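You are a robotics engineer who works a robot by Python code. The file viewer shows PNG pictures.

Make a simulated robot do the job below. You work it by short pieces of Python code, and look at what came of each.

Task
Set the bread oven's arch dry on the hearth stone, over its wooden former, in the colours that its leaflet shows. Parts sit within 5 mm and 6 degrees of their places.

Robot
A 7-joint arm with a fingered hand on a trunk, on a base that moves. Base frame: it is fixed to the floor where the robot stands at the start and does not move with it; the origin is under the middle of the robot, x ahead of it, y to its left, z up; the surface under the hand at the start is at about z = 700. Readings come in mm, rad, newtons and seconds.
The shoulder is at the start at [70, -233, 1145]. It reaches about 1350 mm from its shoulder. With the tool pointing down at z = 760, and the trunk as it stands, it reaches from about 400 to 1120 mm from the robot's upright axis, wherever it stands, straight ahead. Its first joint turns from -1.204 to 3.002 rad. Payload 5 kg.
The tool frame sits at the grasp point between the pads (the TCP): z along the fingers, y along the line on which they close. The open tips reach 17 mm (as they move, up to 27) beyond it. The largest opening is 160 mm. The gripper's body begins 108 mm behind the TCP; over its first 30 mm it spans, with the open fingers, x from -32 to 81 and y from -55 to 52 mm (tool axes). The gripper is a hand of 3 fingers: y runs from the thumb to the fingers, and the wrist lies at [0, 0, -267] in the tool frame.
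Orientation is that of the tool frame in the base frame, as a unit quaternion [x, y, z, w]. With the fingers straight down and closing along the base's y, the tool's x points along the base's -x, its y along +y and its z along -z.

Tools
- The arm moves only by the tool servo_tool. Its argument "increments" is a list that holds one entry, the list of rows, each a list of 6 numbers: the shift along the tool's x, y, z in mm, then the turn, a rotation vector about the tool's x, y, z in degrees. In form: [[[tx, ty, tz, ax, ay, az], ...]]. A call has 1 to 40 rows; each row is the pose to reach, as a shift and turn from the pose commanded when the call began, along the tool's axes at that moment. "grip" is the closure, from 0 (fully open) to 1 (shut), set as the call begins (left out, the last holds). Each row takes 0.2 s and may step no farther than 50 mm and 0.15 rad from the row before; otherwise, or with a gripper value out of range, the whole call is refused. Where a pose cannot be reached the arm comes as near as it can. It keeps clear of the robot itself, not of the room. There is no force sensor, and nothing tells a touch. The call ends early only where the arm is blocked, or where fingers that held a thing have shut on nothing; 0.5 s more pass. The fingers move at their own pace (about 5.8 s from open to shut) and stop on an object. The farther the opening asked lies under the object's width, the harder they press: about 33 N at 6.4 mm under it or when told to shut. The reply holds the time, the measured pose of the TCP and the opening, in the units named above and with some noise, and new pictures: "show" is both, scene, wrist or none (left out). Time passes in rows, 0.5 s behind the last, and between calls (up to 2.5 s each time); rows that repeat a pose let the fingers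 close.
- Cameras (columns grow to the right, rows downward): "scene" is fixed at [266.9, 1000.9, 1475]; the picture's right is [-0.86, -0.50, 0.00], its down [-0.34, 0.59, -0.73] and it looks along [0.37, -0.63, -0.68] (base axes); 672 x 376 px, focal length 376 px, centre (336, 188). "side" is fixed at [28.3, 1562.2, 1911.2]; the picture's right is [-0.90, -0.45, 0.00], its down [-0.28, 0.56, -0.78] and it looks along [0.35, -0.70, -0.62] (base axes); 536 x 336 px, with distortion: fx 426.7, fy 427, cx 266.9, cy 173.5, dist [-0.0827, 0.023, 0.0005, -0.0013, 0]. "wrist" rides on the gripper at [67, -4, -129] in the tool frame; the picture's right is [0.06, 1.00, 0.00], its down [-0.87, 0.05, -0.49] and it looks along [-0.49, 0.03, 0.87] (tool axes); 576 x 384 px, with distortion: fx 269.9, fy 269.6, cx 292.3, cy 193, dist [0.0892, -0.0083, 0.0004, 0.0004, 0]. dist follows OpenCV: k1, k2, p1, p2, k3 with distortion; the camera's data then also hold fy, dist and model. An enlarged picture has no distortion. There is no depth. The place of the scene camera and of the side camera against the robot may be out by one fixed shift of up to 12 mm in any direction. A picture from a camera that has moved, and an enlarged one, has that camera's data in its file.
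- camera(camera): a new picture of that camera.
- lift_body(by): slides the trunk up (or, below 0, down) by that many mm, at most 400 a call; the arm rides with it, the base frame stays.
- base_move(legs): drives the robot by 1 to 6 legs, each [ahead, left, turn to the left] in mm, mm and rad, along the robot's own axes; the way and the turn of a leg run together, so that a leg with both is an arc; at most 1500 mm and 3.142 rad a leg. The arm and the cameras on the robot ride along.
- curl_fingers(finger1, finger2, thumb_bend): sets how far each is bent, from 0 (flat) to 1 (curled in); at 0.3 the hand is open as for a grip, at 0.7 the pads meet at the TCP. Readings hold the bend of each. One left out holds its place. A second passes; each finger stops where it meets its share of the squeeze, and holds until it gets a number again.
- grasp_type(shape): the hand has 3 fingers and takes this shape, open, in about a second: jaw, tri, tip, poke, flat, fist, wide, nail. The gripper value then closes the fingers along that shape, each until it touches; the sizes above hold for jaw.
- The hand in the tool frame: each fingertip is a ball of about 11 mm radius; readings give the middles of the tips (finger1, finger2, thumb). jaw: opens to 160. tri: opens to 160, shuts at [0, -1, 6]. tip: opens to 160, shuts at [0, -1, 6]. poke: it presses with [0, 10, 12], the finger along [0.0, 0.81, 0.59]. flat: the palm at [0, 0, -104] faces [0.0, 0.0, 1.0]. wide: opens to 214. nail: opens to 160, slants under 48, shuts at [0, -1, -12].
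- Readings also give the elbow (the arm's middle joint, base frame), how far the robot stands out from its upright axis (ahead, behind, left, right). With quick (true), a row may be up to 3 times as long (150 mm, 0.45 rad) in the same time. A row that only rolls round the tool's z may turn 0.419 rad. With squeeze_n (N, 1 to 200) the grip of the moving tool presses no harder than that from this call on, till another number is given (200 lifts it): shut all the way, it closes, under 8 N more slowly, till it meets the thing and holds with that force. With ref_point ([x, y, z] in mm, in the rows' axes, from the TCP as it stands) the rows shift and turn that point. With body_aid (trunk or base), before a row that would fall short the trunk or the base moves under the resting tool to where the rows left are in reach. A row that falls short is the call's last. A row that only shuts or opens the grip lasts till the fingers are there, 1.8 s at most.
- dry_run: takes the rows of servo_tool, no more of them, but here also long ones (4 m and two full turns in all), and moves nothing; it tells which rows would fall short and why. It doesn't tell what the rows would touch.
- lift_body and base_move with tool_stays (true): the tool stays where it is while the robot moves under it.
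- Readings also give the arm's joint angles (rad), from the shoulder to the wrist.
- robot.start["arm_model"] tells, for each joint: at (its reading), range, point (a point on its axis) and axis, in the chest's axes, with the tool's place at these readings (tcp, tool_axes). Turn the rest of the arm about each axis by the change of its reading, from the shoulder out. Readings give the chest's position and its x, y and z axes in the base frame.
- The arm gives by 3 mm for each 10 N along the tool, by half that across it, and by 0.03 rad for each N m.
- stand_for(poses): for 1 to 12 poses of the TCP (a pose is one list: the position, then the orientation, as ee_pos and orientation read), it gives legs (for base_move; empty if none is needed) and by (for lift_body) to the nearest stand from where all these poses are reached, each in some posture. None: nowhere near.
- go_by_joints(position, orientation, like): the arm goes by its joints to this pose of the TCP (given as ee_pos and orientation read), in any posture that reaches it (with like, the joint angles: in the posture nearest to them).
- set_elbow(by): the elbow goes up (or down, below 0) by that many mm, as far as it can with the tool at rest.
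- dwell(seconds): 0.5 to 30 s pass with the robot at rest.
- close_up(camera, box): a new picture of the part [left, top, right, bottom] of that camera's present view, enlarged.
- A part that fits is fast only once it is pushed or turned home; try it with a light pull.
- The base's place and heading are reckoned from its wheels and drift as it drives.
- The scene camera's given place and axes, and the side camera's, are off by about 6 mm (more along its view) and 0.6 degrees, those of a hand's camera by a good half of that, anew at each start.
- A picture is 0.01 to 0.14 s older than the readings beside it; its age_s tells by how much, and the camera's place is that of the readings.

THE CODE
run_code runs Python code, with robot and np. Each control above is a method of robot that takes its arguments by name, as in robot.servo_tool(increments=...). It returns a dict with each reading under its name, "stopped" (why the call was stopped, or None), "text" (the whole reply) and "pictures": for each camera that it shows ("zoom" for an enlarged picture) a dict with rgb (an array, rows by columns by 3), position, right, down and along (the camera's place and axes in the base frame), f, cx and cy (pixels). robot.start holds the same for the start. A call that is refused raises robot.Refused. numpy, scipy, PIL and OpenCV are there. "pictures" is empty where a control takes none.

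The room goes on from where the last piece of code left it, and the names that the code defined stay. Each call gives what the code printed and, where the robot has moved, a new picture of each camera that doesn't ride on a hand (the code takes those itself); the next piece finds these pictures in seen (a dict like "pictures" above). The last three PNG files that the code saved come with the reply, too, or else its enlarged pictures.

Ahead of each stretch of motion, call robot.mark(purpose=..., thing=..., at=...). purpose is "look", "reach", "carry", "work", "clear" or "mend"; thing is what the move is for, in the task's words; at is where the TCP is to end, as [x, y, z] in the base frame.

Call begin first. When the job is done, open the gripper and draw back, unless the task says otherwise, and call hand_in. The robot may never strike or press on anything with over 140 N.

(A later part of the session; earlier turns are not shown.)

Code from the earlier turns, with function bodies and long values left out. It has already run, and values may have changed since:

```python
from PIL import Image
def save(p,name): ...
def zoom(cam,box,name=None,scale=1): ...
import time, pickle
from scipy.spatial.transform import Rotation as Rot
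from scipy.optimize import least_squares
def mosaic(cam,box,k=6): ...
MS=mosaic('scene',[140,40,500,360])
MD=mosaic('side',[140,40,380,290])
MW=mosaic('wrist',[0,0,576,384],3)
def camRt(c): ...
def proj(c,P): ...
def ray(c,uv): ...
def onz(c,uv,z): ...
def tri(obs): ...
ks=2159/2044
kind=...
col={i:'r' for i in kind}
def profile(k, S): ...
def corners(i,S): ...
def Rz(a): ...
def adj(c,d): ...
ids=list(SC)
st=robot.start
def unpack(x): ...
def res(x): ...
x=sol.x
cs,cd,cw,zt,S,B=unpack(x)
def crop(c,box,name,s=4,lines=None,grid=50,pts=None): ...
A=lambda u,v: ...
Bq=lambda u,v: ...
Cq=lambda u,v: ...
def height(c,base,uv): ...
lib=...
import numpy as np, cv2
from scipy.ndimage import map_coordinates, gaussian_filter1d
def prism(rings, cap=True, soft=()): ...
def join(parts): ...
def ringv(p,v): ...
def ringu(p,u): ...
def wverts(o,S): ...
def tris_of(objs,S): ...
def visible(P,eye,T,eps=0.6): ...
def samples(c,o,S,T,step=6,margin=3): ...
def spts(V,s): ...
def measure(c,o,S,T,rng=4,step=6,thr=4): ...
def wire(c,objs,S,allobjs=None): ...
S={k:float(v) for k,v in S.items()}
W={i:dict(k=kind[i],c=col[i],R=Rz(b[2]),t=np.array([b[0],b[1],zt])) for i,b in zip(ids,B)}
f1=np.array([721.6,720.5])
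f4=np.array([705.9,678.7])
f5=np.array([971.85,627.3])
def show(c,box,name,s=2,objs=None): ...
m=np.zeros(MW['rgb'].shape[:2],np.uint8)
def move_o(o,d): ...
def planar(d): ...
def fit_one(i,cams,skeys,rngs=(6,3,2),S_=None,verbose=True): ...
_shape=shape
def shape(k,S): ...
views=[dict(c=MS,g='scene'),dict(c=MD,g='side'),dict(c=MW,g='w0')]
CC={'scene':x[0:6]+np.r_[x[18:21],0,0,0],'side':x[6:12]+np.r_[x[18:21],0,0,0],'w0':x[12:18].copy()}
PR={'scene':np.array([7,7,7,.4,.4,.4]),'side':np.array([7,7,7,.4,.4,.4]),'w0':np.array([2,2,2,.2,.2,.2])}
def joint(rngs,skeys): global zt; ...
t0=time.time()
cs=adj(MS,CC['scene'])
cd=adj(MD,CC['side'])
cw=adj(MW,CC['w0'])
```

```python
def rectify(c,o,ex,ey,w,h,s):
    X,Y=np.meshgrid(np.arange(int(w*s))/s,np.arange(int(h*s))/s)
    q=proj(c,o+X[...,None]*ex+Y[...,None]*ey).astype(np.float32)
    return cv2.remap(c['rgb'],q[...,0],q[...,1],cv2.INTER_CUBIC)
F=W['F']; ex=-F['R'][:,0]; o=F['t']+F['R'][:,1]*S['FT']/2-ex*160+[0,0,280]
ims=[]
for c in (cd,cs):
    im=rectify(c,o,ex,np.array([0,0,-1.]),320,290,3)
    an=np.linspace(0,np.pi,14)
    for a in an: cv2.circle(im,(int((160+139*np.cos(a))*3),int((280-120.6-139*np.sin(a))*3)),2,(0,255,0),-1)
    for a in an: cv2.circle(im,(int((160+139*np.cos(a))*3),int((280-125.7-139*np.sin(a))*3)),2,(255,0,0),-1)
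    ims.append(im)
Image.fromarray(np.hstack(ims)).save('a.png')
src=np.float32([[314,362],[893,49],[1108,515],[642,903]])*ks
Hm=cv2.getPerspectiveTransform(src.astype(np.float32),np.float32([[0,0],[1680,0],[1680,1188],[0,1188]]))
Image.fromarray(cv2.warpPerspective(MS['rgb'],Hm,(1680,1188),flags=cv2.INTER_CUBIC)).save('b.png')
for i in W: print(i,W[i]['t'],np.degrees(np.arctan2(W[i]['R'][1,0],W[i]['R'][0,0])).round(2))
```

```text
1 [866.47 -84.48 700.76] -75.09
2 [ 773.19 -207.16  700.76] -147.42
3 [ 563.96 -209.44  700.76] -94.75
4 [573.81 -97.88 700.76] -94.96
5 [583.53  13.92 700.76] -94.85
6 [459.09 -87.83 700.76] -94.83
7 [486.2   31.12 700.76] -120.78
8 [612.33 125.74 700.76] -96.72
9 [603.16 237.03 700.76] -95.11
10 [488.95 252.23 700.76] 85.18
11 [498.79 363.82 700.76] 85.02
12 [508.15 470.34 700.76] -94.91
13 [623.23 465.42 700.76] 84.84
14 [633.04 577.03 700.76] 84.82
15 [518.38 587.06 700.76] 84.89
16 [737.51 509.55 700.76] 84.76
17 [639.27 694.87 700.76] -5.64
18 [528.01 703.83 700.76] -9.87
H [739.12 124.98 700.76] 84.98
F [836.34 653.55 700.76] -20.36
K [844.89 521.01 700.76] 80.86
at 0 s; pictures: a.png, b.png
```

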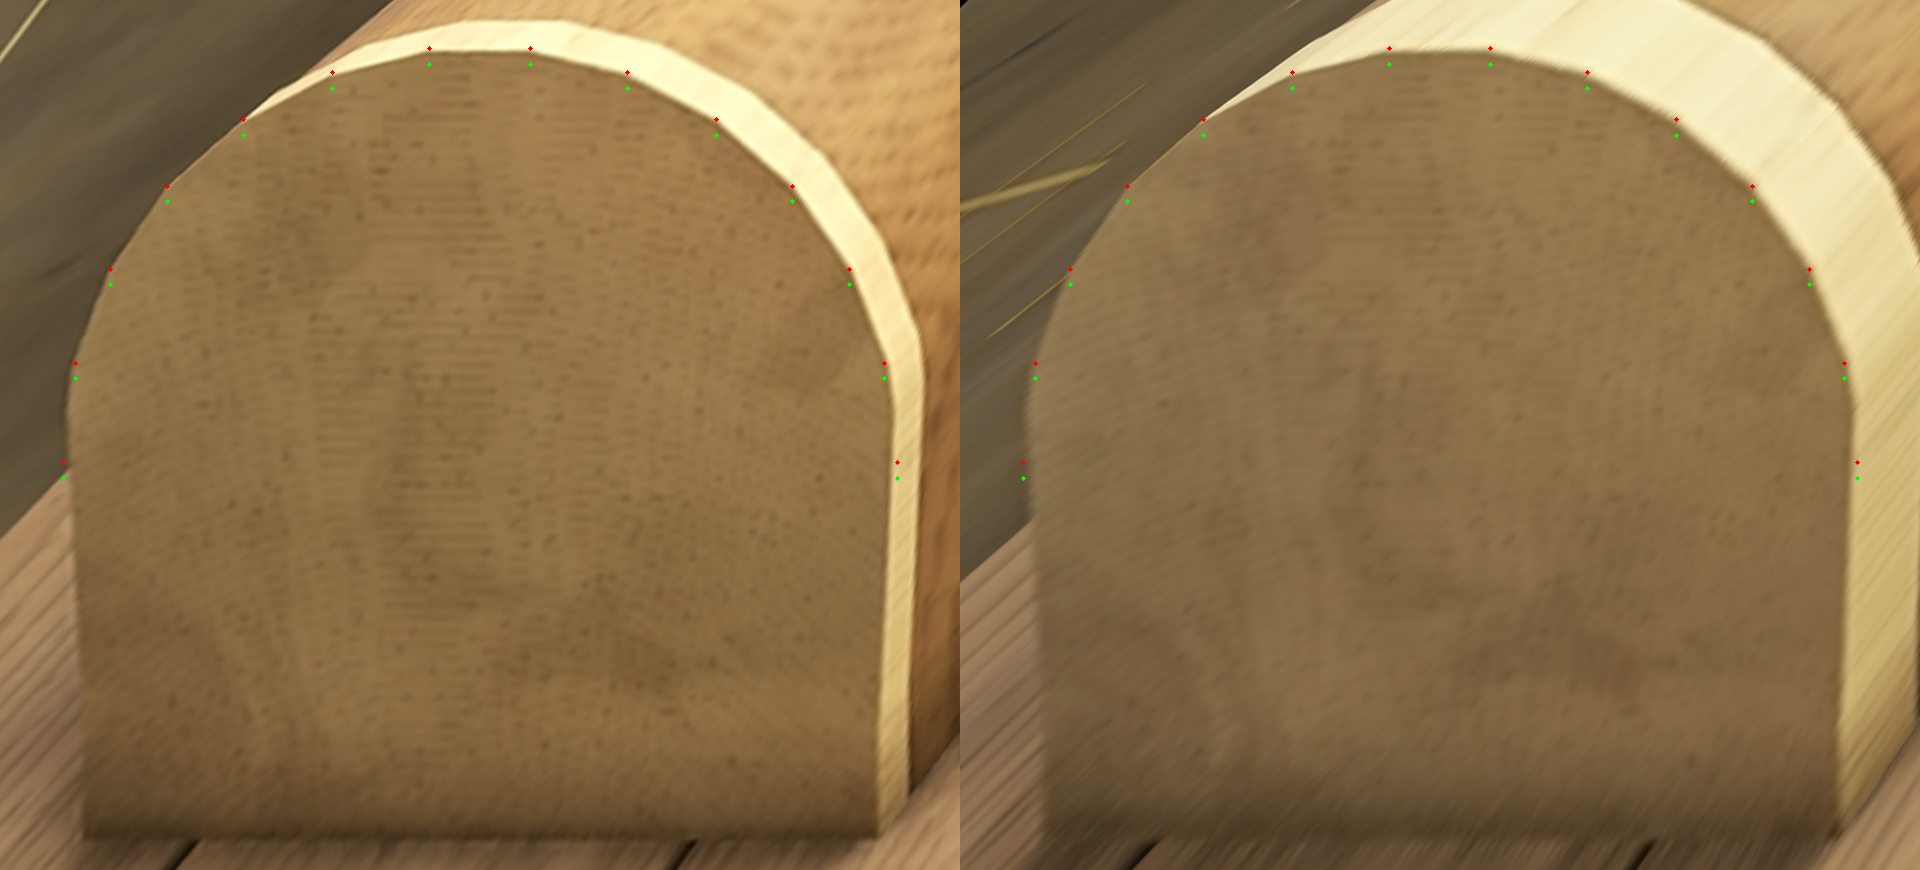

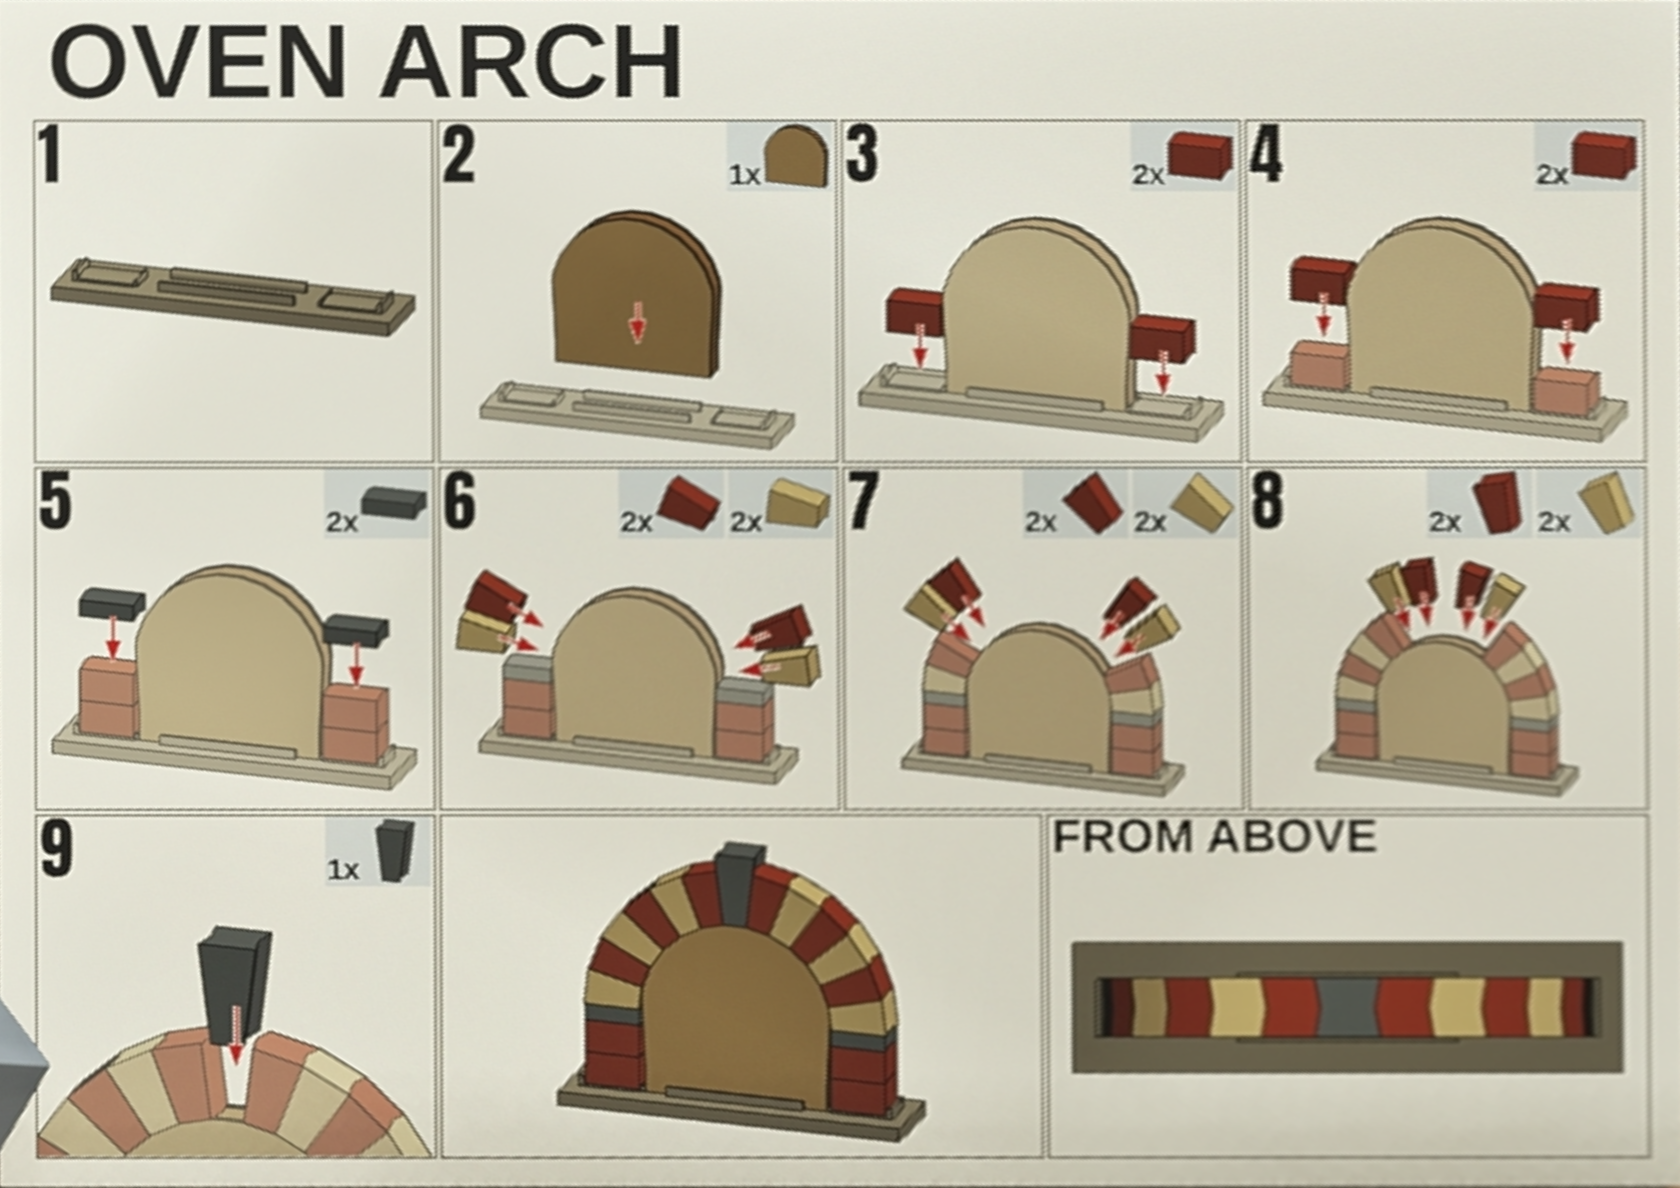

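```python
print('other table',tri([(cs,np.array((178,1378))*ks),(cd,(212,1180))]),tri([(cs,np.array((480,1608))*ks),(cd,(419,1283))]))
AM=robot.start['arm_model']; q0=np.array(AM['at']); QR=np.array(AM['range']); AP=np.array(AM['point']); AX=np.array(AM['axis']); AX/=np.linalg.norm(AX,axis=1)[:,None]
def rod(a,th):
    K=np.array([[0,-a[2],a[1]],[a[2],0,-a[0]],[-a[1],a[0],0]]); return np.eye(3)+np.sin(th)*K+(1-np.cos(th))*K@K
def fk(q):
    R=np.eye(3);t=np.zeros(3);pts=[]
    for j in range(7):
        pts.append(R@AP[j]+t); Rj=rod(AX[j],q[j]-q0[j]); t=t+R@(AP[j]-Rj@AP[j]); R=R@Rj
    return R@np.array(AM['tool_axes']).T,R@np.array(AM['tcp'])+t,np.array(pts)
def TT(R,t): M=np.eye(4);M[:3,:3]=R;M[:3,3]=t;return M
def Ry(d): return Rot.from_rotvec([0,np.radians(d),0]).as_matrix()
def Tr(x,y,z): return TT(np.eye(3),[x,y,z])
inv=np.linalg.inv
def To(o): return TT(o['R'],o['t'])
DOWN=np.diag([-1.,1,-1]); FLIP=TT(Rz(np.pi),[0,0,0]); AW=180/13
def nominal(k,side,n):
    # pose of a part in the hearth frame; side +1 is the left (+y)
    z0=S['HH']; sp=z0+123.3
    if k=='F': return Tr(0,0,z0)
    if k=='K': return Tr(0,0,sp+139)
    if k=='P': M=Tr(180,0,z0+3.5+48*n)
    if k=='I': M=Tr(180,0,z0+99.4)
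    if k=='W': M=Tr(0,0,sp)@TT(Ry(-AW*n),[0,0,0])@Tr(180,0,0)
    return M if side>0 else FLIP@M
def graspT(u,w,tilt,flip,tz=14):
    # tool pose in the part frame; (u,w) is the contact middle; tilt leans the hand toward +u
    M=TT(Ry(tilt)@DOWN,[u,0,w])@Tr(0,0,-tz)
    return M@FLIP if flip else M
tilts=[0,7,14,21,28,35]
plan=[('F',1,0),(2,-1,0),(18,1,0),(7,1,1),(1,-1,1),(8,-1,0),(17,1,0),(13,1,0),(9,-1,0),(5,-1,1),(10,1,1),(14,1,2),(4,-1,2),(3,-1,3),(11,1,3),(15,1,4),(6,-1,4),(12,-1,5),(16,1,5),('K',1,0)]
def yaw(R): return np.degrees(np.arctan2(R[1,0],R[0,0]))
W[7]['R']=W[7]['R']@Rz(np.pi)
poses=[]
for i,sd,n in plan:
    k=W[i]['k']; G=graspT(*{'F':(0,225,0),'P':(0,26,0),'I':(0,14,0),'K':(0,80,0),'W':(4,24,tilts[n] if k=='W' else 0)}[k],sd<0)
    poses+=[(i,'pick',To(W[i])@G),(i,'set',To(W['H'])@nominal(k,sd,n)@G)]
def ik(M,chest,qs):
    mid=QR.mean(1);hw=(QR[:,1]-QR[:,0])/2
    def f(q):
        R,t,_=fk(q); return np.r_[(t+chest-M[:3,3])/2,Rot.from_matrix(R@M[:3,:3].T).as_rotvec()*200,((q-mid)/hw)**4*0.5]
    s=least_squares(f,np.clip(qs,QR[:,0]+.01,QR[:,1]-.01),bounds=(QR[:,0],QR[:,1]),max_nfev=60)
    return s.x,np.linalg.norm(s.fun[:6]),np.minimum(s.x-QR[:,0],QR[:,1]-s.x)
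t0=time.time()
for dx,dy,dz in [(0,300,0),(0,300,200),(0,400,200),(0,400,350),(-80,400,200)]:
    ch=np.array(st['chest position'])+[dx,dy,dz]; out=[]
    for i,w,M in poses:
        q,e,m=ik(M,ch,np.array([1.2,.7,-1.2,1.6,-.8,.3,0])); out.append((round(m.min(),2),int(m.argmin())+1,round(e,1),i,w))
    print((dx,dy,dz),[tuple(map(str,o)) for o in sorted(out,key=lambda o:o[0])[:5]],round(time.time()-t0))
pl=lambda M:[*map(float,M[:3,3]),*map(float,Rot.from_matrix(M[:3,:3]).as_quat())]
print(robot.stand_for(poses=[pl(poses[j][2]) for j in (0,1,2,4,8,12,26,30,32,34,36,38)])['text'])
```

```text
other table [778.86 796.53 796.31] [624.96 809.09 795.73]
(0, 300, 0) [('0.0', '2', '2.0', 'F', 'pick'), ('0.0', '2', '22.6', '15', 'pick'), ('0.0', '5', '29.8', '16', 'pick'), ('0.02', '3', '0.0', '12', 'set'), ('0.03', '2', '0.0', '18', 'pick')] 4
(0, 300, 200) [('0.0', '2', '0.1', 'F', 'pick'), ('0.0', '2', '27.7', '15', 'pick'), ('0.0', '2', '34.3', '16', 'pick'), ('0.03', '2', '0.0', '18', 'pick'), ('0.03', '2', '0.0', '14', 'pick')] 7
(0, 400, 200) [('0.0', '2', '0.0', '15', 'pick'), ('0.0', '2', '5.6', '16', 'pick'), ('0.04', '3', '0.0', '12', 'set'), ('0.09', '3', '0.0', '6', 'set'), ('0.16', '3', '0.0', '3', 'set')] 10
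(0, 400, 350) [('0.0', '2', '0.2', '15', 'pick'), ('0.0', '2', '14.5', '16', 'pick'), ('0.08', '3', '0.0', '12', 'set'), ('0.16', '3', '0.0', '6', 'set'), ('0.18', '2', '0.0', 'F', 'pick')] 13
(-80, 400, 200) [('0.0', '2', '0.0', '15', 'pick'), ('0.0', '2', '17.0', '16', 'pick'), ('0.03', '3', '0.0', '12', 'set'), ('0.08', '2', '0.0', 'F', 'pick'), ('0.1', '3', '0.0', '6', 'set')] 16
legs: [[75.0, 300.0, 0.0], [0.0, 0.0, 0.262]]
by: 0.0
at 0 s; pictures: scene, side
```

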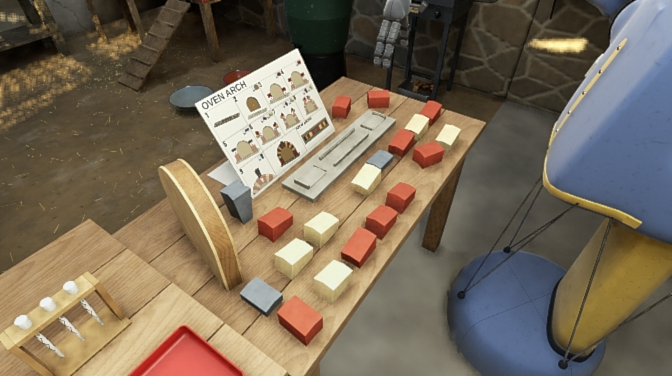

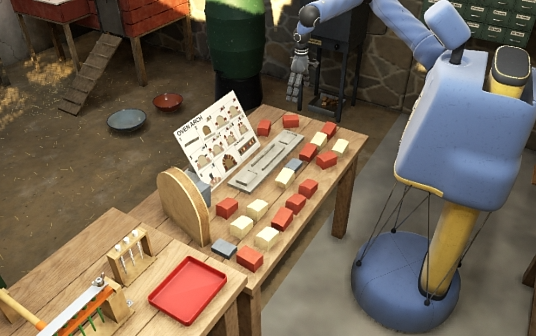

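```python
plan=[('F',1,0),(2,-1,0),(18,1,0),(7,1,1),(1,-1,1),(8,-1,0),(17,1,0),(15,1,0),(9,-1,0),(12,-1,1),(16,1,1),(14,1,2),(6,-1,2),(3,-1,3),(11,1,3),(13,1,4),(4,-1,4),(5,-1,5),(10,1,5),('K',1,0)]
poses=[]
for i,sd,n in plan:
    k=W[i]['k']; G=graspT(*{'F':(0,225,0),'P':(0,26,0),'I':(0,14,0),'K':(0,80,0),'W':(4,24,tilts[n] if k=='W' else 0)}[k],sd<0)
    poses+=[(i,'pick',To(W[i])@G),(i,'set',To(W['H'])@nominal(k,sd,n)@G)]
t0=time.time()
for dx,dy,dz,a in [(0,450,200,0),(0,520,200,0),(0,520,350,0),(0,600,250,0),(0,400,200,.25),(0,400,350,.25),(-60,480,280,.2),(0,520,0,0),(0,520,100,0)]:
    Bm=TT(Rz(a),[dx,dy,dz]); out=[];Q=[]
    for i,w,M in poses:
        q,e,m=ik(inv(Bm)@M,np.array(st['chest position']),np.array([1.2,.7,-1.2,1.6,-.8,.3,0])); out.append((round(m.min(),2),int(m.argmin())+1,round(e,1),i,w));Q.append(q)
    print((dx,dy,dz,a),[' '.join(map(str,o)) for o in sorted(out,key=lambda o:o[0])[:5]],round(time.time()-t0)); print(np.min(Q,0),np.max(Q,0))
```

```text
(0, 450, 200, 0) ['0.02 3 0.0 5 set', '0.08 3 0.0 4 set', '0.1 3 0.0 10 pick', '0.15 3 0.0 3 set', '0.17 5 0.0 6 set'] 3
[ 0.63 -0.16 -2.54  1.12 -1.33 -0.39 -1.46] [ 2.14  1.52 -1.21  2.15 -0.85  0.43  1.98]
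(0, 520, 200, 0) ['0.0 3 0.0 5 set', '0.06 3 0.0 4 set', '0.07 3 0.0 10 pick', '0.12 5 0.0 3 set', '0.15 5 0.0 6 set'] 6
[ 0.43 -0.05 -2.56  1.   -1.36 -0.41 -1.59] [ 2.16  1.56 -1.02  2.14 -0.87  0.49  1.97]
(0, 520, 350, 0) ['0.07 3 0.0 5 set', '0.1 3 0.0 10 pick', '0.15 5 0.0 4 set', '0.17 5 0.0 13 pick', '0.18 5 0.0 3 set'] 9
[ 0.44 -0.05 -2.49  0.68 -1.34 -0.56 -1.72] [ 1.88  1.38 -1.2   1.9  -0.78  0.41  1.7 ]
(0, 600, 250, 0) ['0.02 3 0.0 5 set', '0.06 3 0.0 10 pick', '0.09 3 0.0 4 set', '0.12 5 0.0 3 set', '0.16 5 0.0 6 set'] 11
[ 0.48  0.08 -2.55  0.71 -1.37 -0.47 -1.79] [ 2.08  1.52 -1.15  2.1  -0.87  0.53  1.87]
(0, 400, 200, 0.25) ['0.0 3 0.0 4 set', '0.0 3 0.0 5 set', '0.04 3 0.0 3 set', '0.06 5 0.0 6 set', '0.08 5 0.0 12 set'] 14
[ 0.17  0.03 -2.57  1.33 -1.45 -0.45 -1.36] [ 2.27  1.77 -0.95  2.26 -0.49  0.37  2.1 ]
(0, 400, 350, 0.25) ['0.02 3 0.0 5 set', '0.1 3 0.0 4 set', '0.13 5 0.0 3 set', '0.13 3 0.0 10 pick', '0.17 5 0.0 6 set'] 16
[ 0.04  0.02 -2.54  1.09 -1.36 -0.61 -1.48] [ 1.93  1.53 -1.08  2.02 -0.43  0.33  1.84]
(-60, 480, 280, 0.2) ['0.0 3 0.0 5 set', '0.07 3 0.0 4 set', '0.1 5 0.0 3 set', '0.1 3 0.0 10 pick', '0.14 5 0.0 6 set'] 19
[ 0.13  0.11 -2.57  0.83 -1.39 -0.47 -1.63] [ 2.04  1.59 -0.99  1.98 -0.62  0.44  1.84]
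(0, 520, 0, 0) ['0.0 3 0.0 3 set', '0.0 3 0.0 4 set', '0.0 5 3.7 5 set', '0.04 3 0.0 6 set', '0.06 5 0.0 7 pick'] 21
[ 0.57 -0.04 -2.57  1.19 -1.47 -0.1  -1.5 ] [ 2.5   1.75 -0.86  2.35 -1.07  0.71  2.15]
(0, 520, 100, 0) ['0.0 3 0.0 4 set', '0.0 3 0.0 5 set', '0.06 3 0.0 3 set', '0.08 3 0.0 10 pick', '0.1 5 0.0 6 set'] 24
[ 0.51 -0.05 -2.57  1.12 -1.41 -0.27 -1.53] [ 2.34  1.66 -0.96  2.27 -0.97  0.59  2.08]
at 0 s; pictures: none, as the robot has not moved
```

```python
t0=time.time()
for dx,dy,dz,a in [(0,480,360,0),(-80,480,300,0),(-80,500,360,0),(-130,500,280,0),(-130,500,350,0),(-180,480,250,0),(-80,560,330,-.15),(-120,400,330,.2)]:
    Bm=TT(Rz(a),[dx,dy,dz]); out=[];Q=[]
    for i,w,M in poses:
        q,e,m=ik(inv(Bm)@M,np.array(st['chest position']),np.array([1.2,.7,-1.2,1.6,-.8,.3,0])); out.append((round(m.min(),2),int(m.argmin())+1,round(e,1),i,w));Q.append(q)
    print((dx,dy,dz,a),[' '.join(map(str,o)) for o in sorted(out,key=lambda o:o[0])[:5]],round(time.time()-t0)); print(np.min(Q,0),np.max(Q,0))
```

```text
(0, 480, 360, 0) ['0.08 3 0.0 5 set', '0.11 3 0.0 10 pick', '0.16 5 0.0 13 pick', '0.16 5 0.0 4 set', '0.18 5 0.0 3 set'] 5
[ 0.46 -0.11 -2.49  0.74 -1.33 -0.57 -1.68] [ 1.87  1.35 -1.24  1.87 -0.77  0.35  1.68]
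(-80, 480, 300, 0) ['0.07 3 0.0 5 set', '0.11 3 0.0 10 pick', '0.15 5 0.0 13 pick', '0.15 5 0.0 4 set', '0.18 5 0.0 3 set'] 9
[ 0.77 -0.16 -2.5   0.39 -1.35 -0.4  -1.66] [ 1.92  1.32 -1.4   1.83 -0.84  0.48  1.67]
(-80, 500, 360, 0) ['0.0 3 0.9 1 pick', '0.1 3 0.0 5 set', '0.14 3 0.0 10 pick', '0.15 5 0.0 13 pick', '0.16 5 0.0 4 set'] 11
[ 0.67 -0.14 -2.57  0.19 -1.34 -0.46 -1.58] [ 1.82  1.26 -1.36  1.72 -0.63  0.86  1.52]
(-130, 500, 280, 0) ['0.0 3 6.8 1 pick', '0.07 3 0.0 5 set', '0.12 3 0.0 10 pick', '0.14 5 0.0 4 set', '0.15 5 0.0 13 pick'] 14
[ 0.93 -0.23 -2.57  0.21 -1.36 -0.32 -1.54] [ 1.92  1.28 -1.5   1.76 -0.73  0.88  1.6 ]
(-130, 500, 350, 0) ['0.0 3 3.1 2 pick', '0.0 3 16.5 1 pick', '0.11 2 0.0 F pick', '0.11 3 0.0 5 set', '0.13 5 0.0 13 pick'] 17
[ 0.8  -0.29 -2.57  0.17 -1.35 -0.38 -1.59] [ 1.79  1.21 -1.44  1.64 -0.57  0.91  1.46]
(-180, 480, 250, 0) ['0.0 3 5.8 F pick', '0.0 3 3.3 2 pick', '0.0 3 18.5 1 pick', '0.0 3 2.3 K pick', '0.05 3 0.0 5 set'] 20
[ 1.09 -0.38 -2.57  0.21 -1.38 -0.22 -1.51] [ 1.93  1.23 -1.6   1.7  -0.74  0.92  1.54]
(-80, 560, 330, -0.15) ['0.0 3 6.5 2 pick', '0.0 3 16.7 1 pick', '0.12 3 0.0 5 set', '0.13 3 0.0 10 pick', '0.14 5 0.0 13 pick'] 23
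[ 0.96 -0.25 -2.57  0.19 -1.33 -0.39 -1.69] [ 1.83  1.14 -1.57  1.73 -0.64  0.88  1.48]
(-120, 400, 330, 0.2) ['0.05 3 0.0 5 set', '0.13 5 0.0 4 set', '0.15 5 0.0 13 pick', '0.15 3 0.0 10 pick', '0.16 5 0.0 3 set'] 26
[ 0.41 -0.11 -2.51  0.49 -1.36 -0.41 -1.63] [ 1.88  1.4  -1.15  1.84 -0.72  0.36  1.61]
at 0 s; pictures: none, as the robot has not moved
```

```python
an=np.linspace(0,2*np.pi,41); circ=np.c_[290*np.cos(an),490+290*np.sin(an),0*an]
L=list(zip(circ[:-1],circ[1:]))
_=crop(seen['scene'],[0,0,672,376],'a.png',1.5,lines=L,grid=0); _=crop(seen['side'],[0,0,536,336],'b.png',1.8,lines=L,grid=0)
```

```text
at 0 s; pictures: a.png, b.png
```

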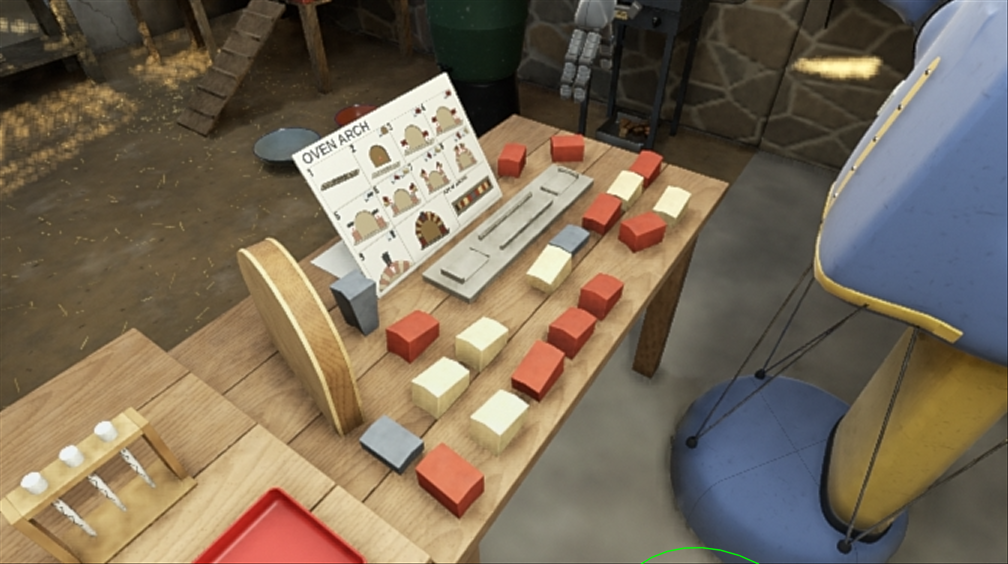

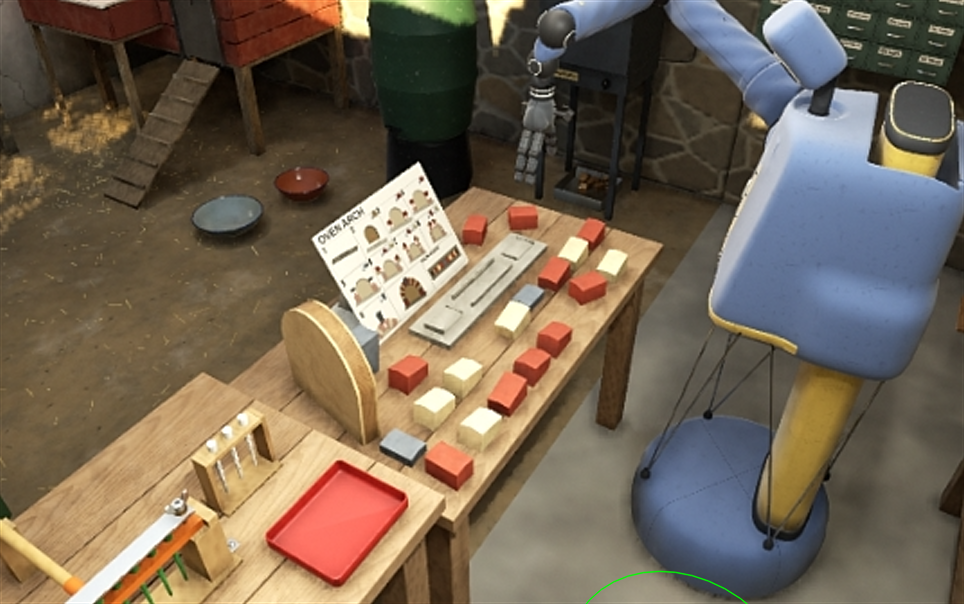

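```python
robot.mark(purpose='reach',thing='wooden former',at=[836,654,938])
r=robot.base_move(legs=[[0,490,0]]); print(r['text'])
if not r['stopped']:
    r=robot.lift_body(by=300,tool_stays=True); print(r['text'])
last=r
```

```text
t: 3.2
ee_pos: [694.5, 383.6, 965.4]
orientation: [-0.002, 1.0, 0.0, -0.001]
gripper_width: 160.0
shape: jaw
bend: [0.3, 0.3, 0.3]
fingertips: [[14.1, 90.4, 6.0], [-15.5, 90.1, 5.3], [-0.5, -92.4, 5.2]]
joint angles: [2.025, 0.567, -1.787, 1.95, -1.463, 0.361, 1.361]
elbow: [521.2, -10.1, 1355.1]
trunk travel left (down, up): [-535.0, 405.0]
robot x, y, heading: [2.4, 489.4, 0.001]
stands out: [749.0, 280.0, 280.0, 593.0]
chest position: [6.8, 489.4, 1144.8]
chest axes: [[1.0, 0.0046, -0.0045], [-0.0045, 1.0, 0.003], [0.0046, -0.003, 1.0]]
t: 8.4
ee_pos: [695.2, 382.8, 963.9]
orientation: [-0.002, 1.0, 0.0, -0.001]
gripper_width: 160.0
shape: jaw
bend: [0.3, 0.3, 0.3]
fingertips: [[14.1, 90.4, 6.0], [-15.5, 90.1, 5.3], [-0.5, -92.4, 5.2]]
joint angles: [1.667, 0.536, -1.969, 1.902, -1.215, -0.037, 1.344]
elbow: [574.0, 5.5, 1475.7]
trunk travel left (down, up): [-835.0, 105.0]
robot x, y, heading: [2.4, 489.0, -0.0]
stands out: [759.0, 280.0, 280.0, 586.0]
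chest position: [8.7, 487.1, 1445.5]
chest axes: [[1.0, 0.0043, -0.0049], [-0.0043, 1.0, 0.0034], [0.0049, -0.0034, 1.0]]
at 8 s; pictures: scene, side
```

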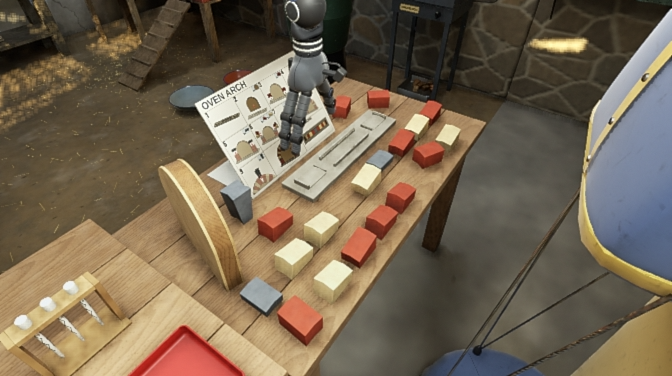

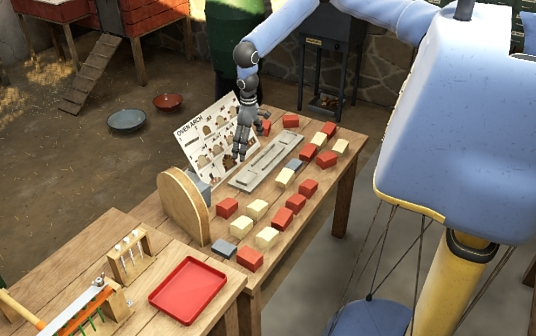

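```python
def Tread(r): return TT(Rot.from_quat(r['orientation']).as_matrix(),r['ee_pos'])
def Tcam(c): R,t=camRt(c); return TT(R.T,t)
def withT(c,M): o=dict(c); o.update(position=M[:3,3],right=M[:3,0],down=M[:3,1],along=M[:3,2]); return o
def v6(M): return np.r_[M[:3,3],np.degrees(Rot.from_matrix(M[:3,:3]).as_rotvec())]
def M6(d): return TT(Rot.from_rotvec(np.radians(d[3:6])).as_matrix(),d[:3])
def fit_cam(c,oids,rngs=(16,10,6,3,2),verbose=True):
    T=tris_of(W.values(),S); c0=c
    for rng in rngs:
        Ms=[(wverts(W[i],S),measure(c,W[i],S,T,rng)) for i in oids]
        P=np.concatenate([spts(V,m[0]) for V,m in Ms]);uv,n,w=[np.concatenate([m[j] for V,m in Ms]) for j in (1,2,3)]
        f=lambda d:np.r_[((proj(adj(c,d),P)-uv)*n).sum(1)*w,d*[.1,.1,.1,1,1,1]]
        s=least_squares(f,np.zeros(6),loss='cauchy',f_scale=max(0.5,rng/4)); c=adj(c,s.x)
    if verbose: print('cam n',len(P),'mad',np.median(np.abs(s.fun)).round(2),'shift',c['position']-c0['position'],v6(Tcam(c)@inv(Tcam(c0)))[3:])
    return c
M1=mosaic('wrist',[0,0,576,384],3); M1['mask']=cv2.resize(MW['mask'].astype(np.uint8),M1['rgb'].shape[1::-1])>0
print(np.std([t['position'] for t in M1['tiles']],0))
print(v6(inv(Tread(st))@Tcam(MW)),v6(inv(Tread(last))@Tcam(M1)))
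c1=fit_cam(adj(M1,CC['w0']),list(W),(24,16,10,6,3,2))
show(c1,None,'a.png',0.9)
zs=zoom('scene',[200,40,424,166],'b.png',2); zd=zoom('side',[180,85,314,169],'c.png',2)
```

```text
[0. 0. 0.]
[  68.86   -3.8  -128.86  -23.57  -22.11   84.33] [  65.78   -4.14 -131.07  -23.78  -22.09   84.32]
cam n 1452 mad 0.26 shift [-5.15 -4.73 -1.21] [-0.03 -0.05  0.05]
at 8 s; pictures: a.png, b.png, c.png
```

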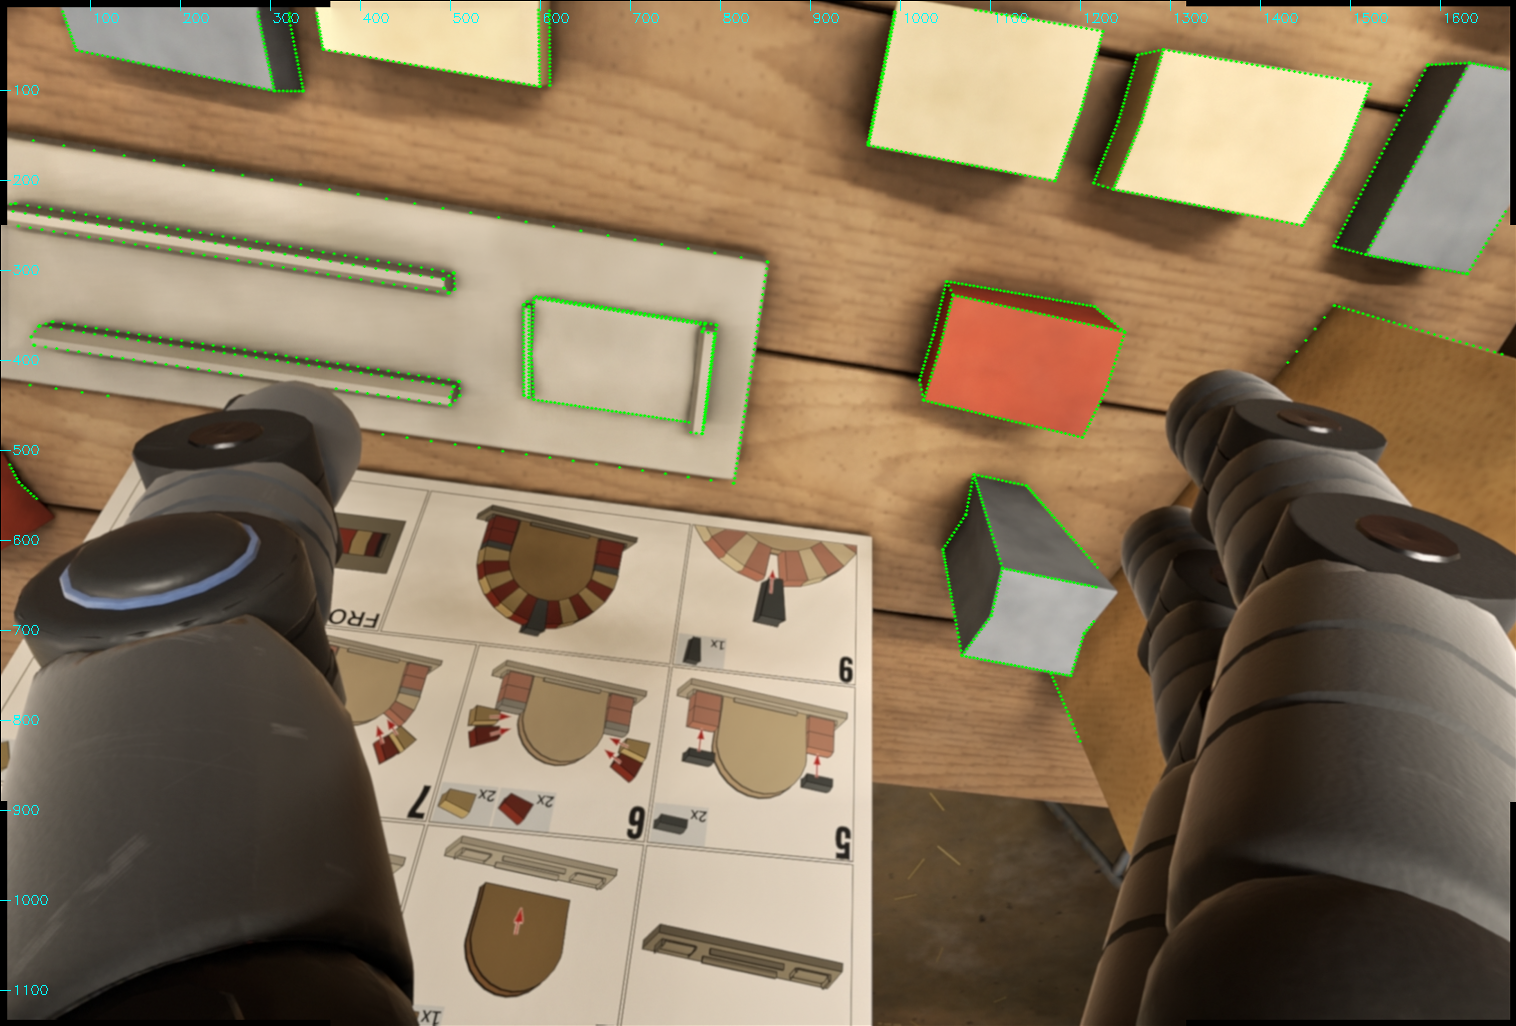

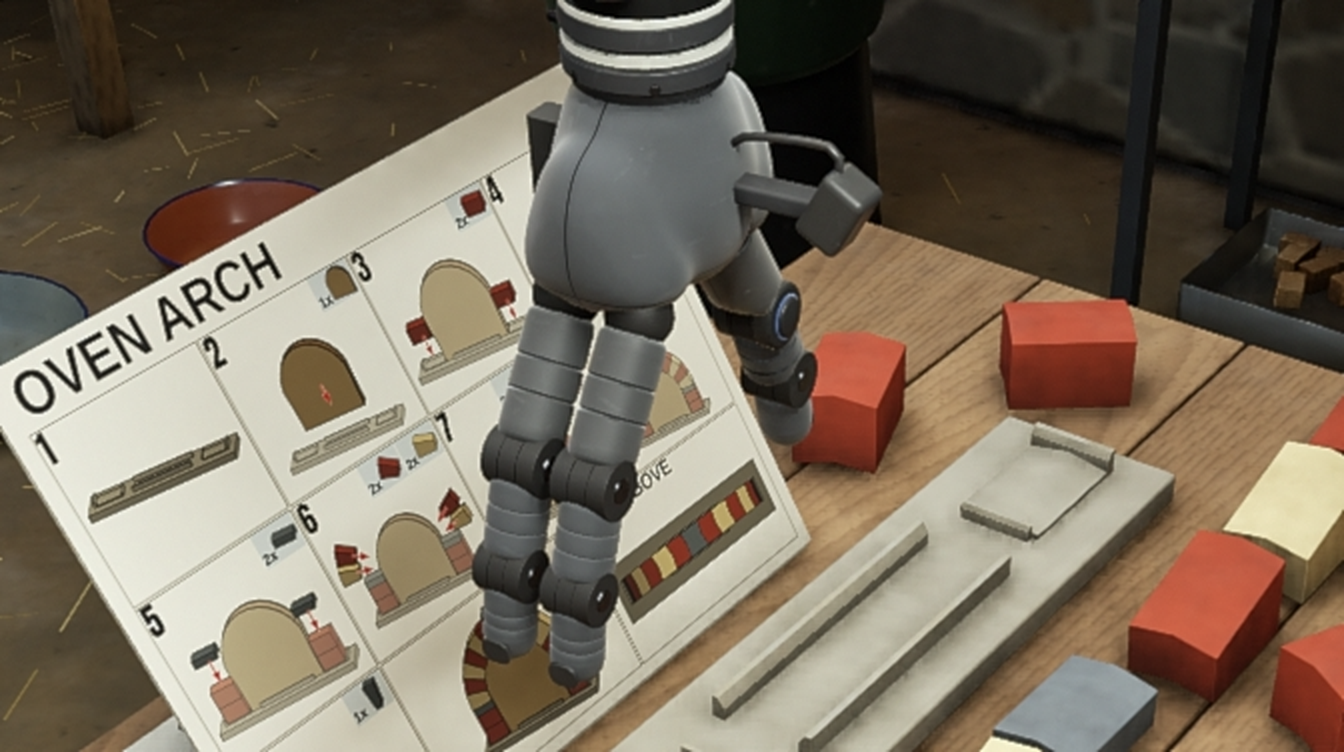

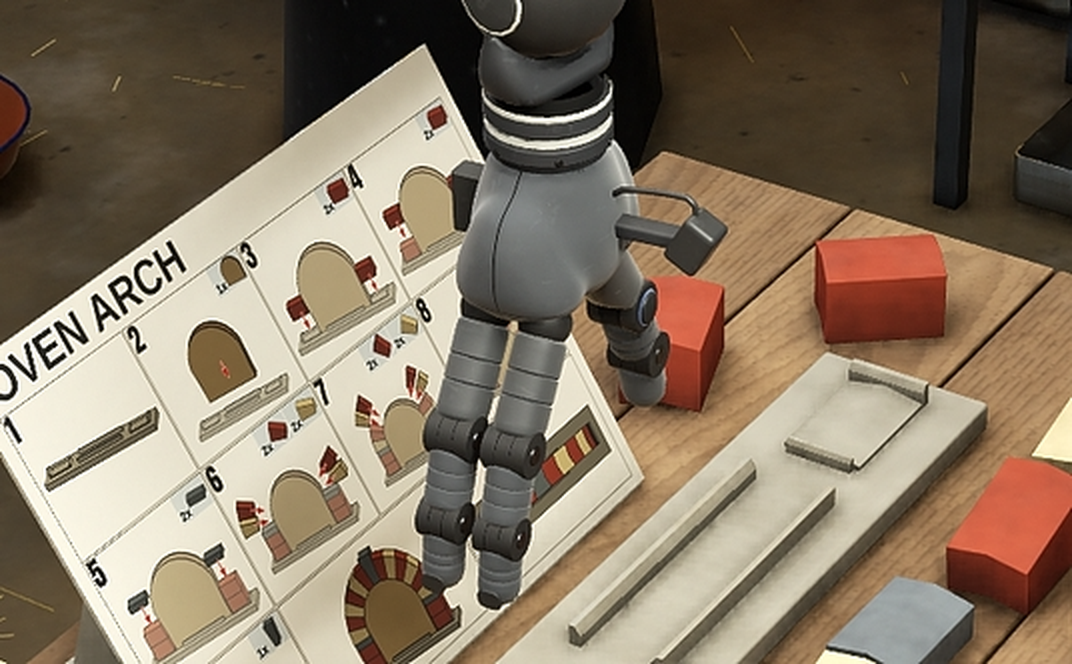

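```python
views.append(dict(c=M1,g='w1')); d=Tcam(c1)@inv(Tcam(M1)); CC['w1']=np.r_[c1['position']-M1['position'],v6(d)[3:]]; PR['w1']=np.array([3,3,2,.2,.2,.3])
joint((3,2),[k for k in S if k!='TI']); print(CC); print({k:round(float(v),2) for k,v in S.items()})
cs=adj(MS,CC['scene']);cd=adj(MD,CC['side'])
from scipy.spatial.transform import Slerp
from scipy.spatial import ConvexHull
def path(T0,vias,T1,rot=(0.1,0.85),rad=60,vmax=45,v0=8,v1=6,acc=9,wmax=0.12):
    P=[T0[:3,3]]+[np.array(v,float) for v in vias]+[T1[:3,3]]; D=[P[0]]
    for j in range(1,len(P)-1):
        a,b,c=P[j-1],P[j],P[j+1]; la,lc=np.linalg.norm(a-b),np.linalg.norm(c-b); rj=rad[j-1] if np.ndim(rad) else rad
        A=b+(a-b)/la*min(rj,la*.5); C=b+(c-b)/lc*min(rj,lc*.5)
        D+=[(1-t)**2*A+2*t*(1-t)*b+t*t*C for t in np.linspace(0,1,20)]
    D=np.array(D+[P[-1]]); s=np.r_[0,np.cumsum(np.linalg.norm(np.diff(D,axis=0),axis=1))]; L=max(s[-1],1e-3)
    u=np.linspace(0,L,600); f=np.clip((u/L-rot[0])/(rot[1]-rot[0]),0,1); f=0.5*f+0.5*f*f*(3-2*f)
    rv=Rot.from_matrix(T0[:3,:3].T@T1[:3,:3]).as_rotvec(); th=np.linalg.norm(rv)
    v=np.minimum(vmax,wmax/np.maximum(np.gradient(f,u)*th,1e-9)); v[0]=min(v[0],v0); v[-1]=min(v[-1],v1); du=u[1]
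    for j in range(1,600): v[j]=min(v[j],np.sqrt(v[j-1]**2+2*acc*du))
    for j in range(598,-1,-1): v[j]=min(v[j],np.sqrt(v[j+1]**2+2*acc*du))
    t=np.r_[0,np.cumsum(2*du/(v[1:]+v[:-1]))]; n=max(1,int(np.ceil(t[-1]))); uu=np.interp(np.linspace(0,t[-1],n+1)[1:],t,u)
    return [TT(T0[:3,:3]@Rot.from_rotvec(rv*np.interp(x,u,f)).as_matrix(),[np.interp(x,s,D[:,k]) for k in range(3)]) for x in uu]
def rows(T0,Ts): return [[[round(float(x),3) for x in v6(inv(T0)@M)] for M in Ts]]
def handspheres(w):
    yt=w/2+11; out=[]
    for x,s in ((15,1),(-15,1),(0,-1)):
        K=np.array([[x,s*yt,14],[x,s*(yt+2),-14],[x,s*max(yt+8,58),-50],[x,s*42,-104]])
        for a,b,r0,r1 in zip(K[:-1],K[1:],(11,12,14),(12,14,15)):
            for t in np.linspace(0,1,4): out.append([*(a+(b-a)*t),r0+(r1-r0)*t])
    for y in (-22,0,22):
        for z in (-138,-165,-200): out.append([0,y,z,37])
    out+=[[72,-4,-138,24],[50,0,-140,15],[-40,0,-165,18],[0,0,-240,45],[0,0,-280,55]]
    return np.array(out,float)
def hull(V): return ConvexHull(V).equations
FIX={'leaflet':hull(np.array([[862,453,700],[826,30,700],[973,18,968],[1013,438,968],[1056,436,700],[1020,14,700]])),
     'table2':hull(np.array([[x,y,z] for x,y in ((440,822),(1100,768),(440,1500),(1100,1500)) for z in (600,800)])),
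     'table':hull(np.array([[x,y,z] for x,y in ((372,-284),(1005,-346),(470,820),(1100,770)) for z in (660,700.7)]))}
def clearance(Ts,w,held=None,G=None,skip=(),top=4):
    obs=dict(FIX); obs.update({i:hull(wverts(W[i],S)) for i in W if i!=held and i not in skip and i!='H'})
    obs['H']=hull(wverts(W['H'],S))
    sp=handspheres(w); out={}
    sets=[('hand',sp)]
    if held is not None:
        V,E,F=shape(W[held]['k'],S); Pp=np.concatenate([[V[a]+(V[b]-V[a])*t for t in np.linspace(0,1,6)] for a,b in E]); Gi=inv(G)
        sets.append(('part',np.c_[Pp@Gi[:3,:3].T+Gi[:3,3],np.zeros(len(Pp))]))
    for j,M in enumerate(Ts):
        for nm,s in sets:
            P=s[:,:3]@M[:3,:3].T+M[:3,3]
            for i,e in obs.items():
                d=((P@e[:,:3].T+e[:,3]).max(1)-s[:,3]).min()
                if d<out.get((nm,i),(1e9,))[0]: out[nm,i]=(d,j)
    return [(k,round(float(v[0]),1),v[1]) for k,v in sorted(out.items(),key=lambda kv:kv[1][0])[:top]]
HE0=M6(np.array([67,-4,-129,-23.7,-22.1,84.33]))
T0=Tcam(M1)@inv(HE0)
GF=graspT(0,218,0,False); Tg=To(W['F'])@GF; Tp=Tg@Tr(0,0,-80)
Ts=path(T0,[[750,490,1030]],Tp,rad=120); print(len(Ts),clearance(Ts,130)); print(robot.dry_run(increments=rows(T0,Ts))['text'])
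```

```text
3 9264 0.16348683687948506 700.8728401095041
2 9239 0.1577286729355724 700.9125606887935
{'scene': array([ 4.33,  5.45, -7.04,  0.11,  0.17, -0.63]), 'side': array([ 1.67,  3.64, -8.05,  0.12, -0.09, -0.12]), 'w0': array([ 3.62, -0.64,  0.98,  0.23, -0.19,  0.11]), 'w1': array([-0.35, -4.91,  0.03,  0.13, -0.1 ,  0.14])}
{'LP': 79.7, 'HP': 47.02, 'LI': 79.6, 'HI': 23.16, 'LW': 80.45, 'r': 138.89, 'a': 13.72, 'T': 53.74, 'h': 5.07, 'TI': 52.73, 'TK': 53.71, 'Ka': 33.48, 'Kb': 58.91, 'KH': 104.12, 'Fr': 137.6, 'FH': 131.83, 'FT': 45.91, 'HL': 499.64, 'HW': 122.02, 'HH': 19.35, 'Ri': 23.78, 'Ro': 31.89, 'Rh': 13.84, 'Rt': 27.97, 'Rc': 7.92, 'RL': 199.85, 'Oi': 221.27, 'Oo': 229.01, 'Oh': 15.99, 'Ot': 222.04, 'Oc': 11.39, 'OW': 53.28, 'Ii': 134.83, 'Io': 138.48, 'Ih': 8.15, 'Ic': 6.5, 'IW': 46.62, 'Si': 139.46, 'Sh': 3.35, 'Fb': 131.4, 'Fv': 132.53, 'Fp': 5.81, 'hb': 5.31}
11 [(('hand', 'F'), 26.2, 8), (('hand', 'K'), 141.7, 0), (('hand', 'leaflet'), 182.2, 6), (('hand', 'table2'), 187.9, 10)]
every row is in reach
fingertips at the last pose, as now bent (base frame): [[851.0, 745.0, 1007.0], [879.0, 735.0, 1007.0], [802.0, 569.0, 1008.0]]
at 8 s; pictures: scene, side
```

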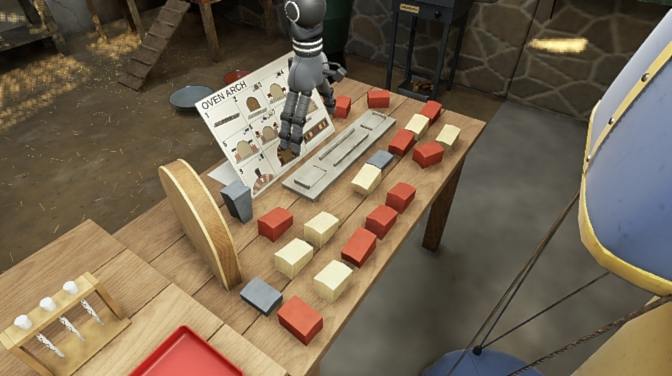

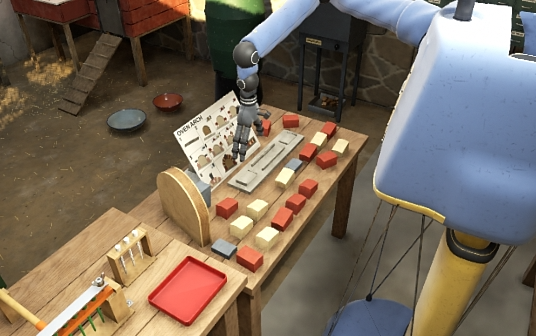

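```python
LOG=[]
def run(Ts,grip=None,T0=None,**kw):
    global Tc,last
    a=dict(increments=rows(Tc if T0 is None else T0,Ts),show='wrist',**kw)
    if grip is not None: a['grip']=float(grip)
    r=robot.servo_tool(**a); Tc=Ts[-1] if T0 is None else Tc@inv(T0)@Ts[-1]; last=r
    LOG.append(dict(Tc=Tc.copy(),Tr=Tread(r),cam=Tcam(r['pictures']['wrist']),q=r['joint angles'],tips=r['fingertips'],w=r['gripper_width'],ch=r['chest position']))
    print('t',r['t'],'rows',len(Ts),'stop',r['stopped'],'pos',r['ee_pos'],'read-cmd',Tread(r)[:3,3]-Tc[:3,3],v6(Tread(r)@inv(Tc))[3:],'w',r['gripper_width'],'\n   tips',np.array(r['fingertips']).tolist(),'q',np.array(r['joint angles']),'chest',r['chest position'])
    if r['stopped']: print(r['text']); raise RuntimeError('stopped')
    return r
gw=lambda w:1-w/160
Tc=TT(Rot.from_quat([-0.002,1,0,-0.001]).as_matrix(),[694.7,383.4,965.2])
run(path(Tc,[[745,480,1040]],Tp,rad=120,vmax=35),grip=gw(80))
print(v6(inv(Tread(last))@Tcam(last['pictures']['wrist'])))
M2=mosaic('wrist',[0,0,576,384],3); print(v6(inv(Tread(last))@Tcam(M2)))
show(adj(M2,CC['w1']),None,'a.png',0.9); zd=zoom('side',[110,90,290,203],'c.png',2)
```

```text
t 11.9 rows 12 stop None pos [834.5, 654.3, 1013.4] read-cmd [-1.72  0.59  0.49] [ 0.11 -0.02 -0.14] w 80.3 
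   tips [[15.0, 49.7, 5.3], [-14.8, 50.6, 5.7], [0.5, -53.2, 5.2]] q [ 1.72  0.   -1.98  1.29 -1.21  0.25  1.67] chest [10.1, 490.4, 1444.2]
[  67.31   -3.44 -129.78  -23.5   -22.17   84.33]
[  67.31   -3.44 -129.78  -23.5   -22.17   84.33]
at 12 s; pictures: scene, side, a.png, c.png
```

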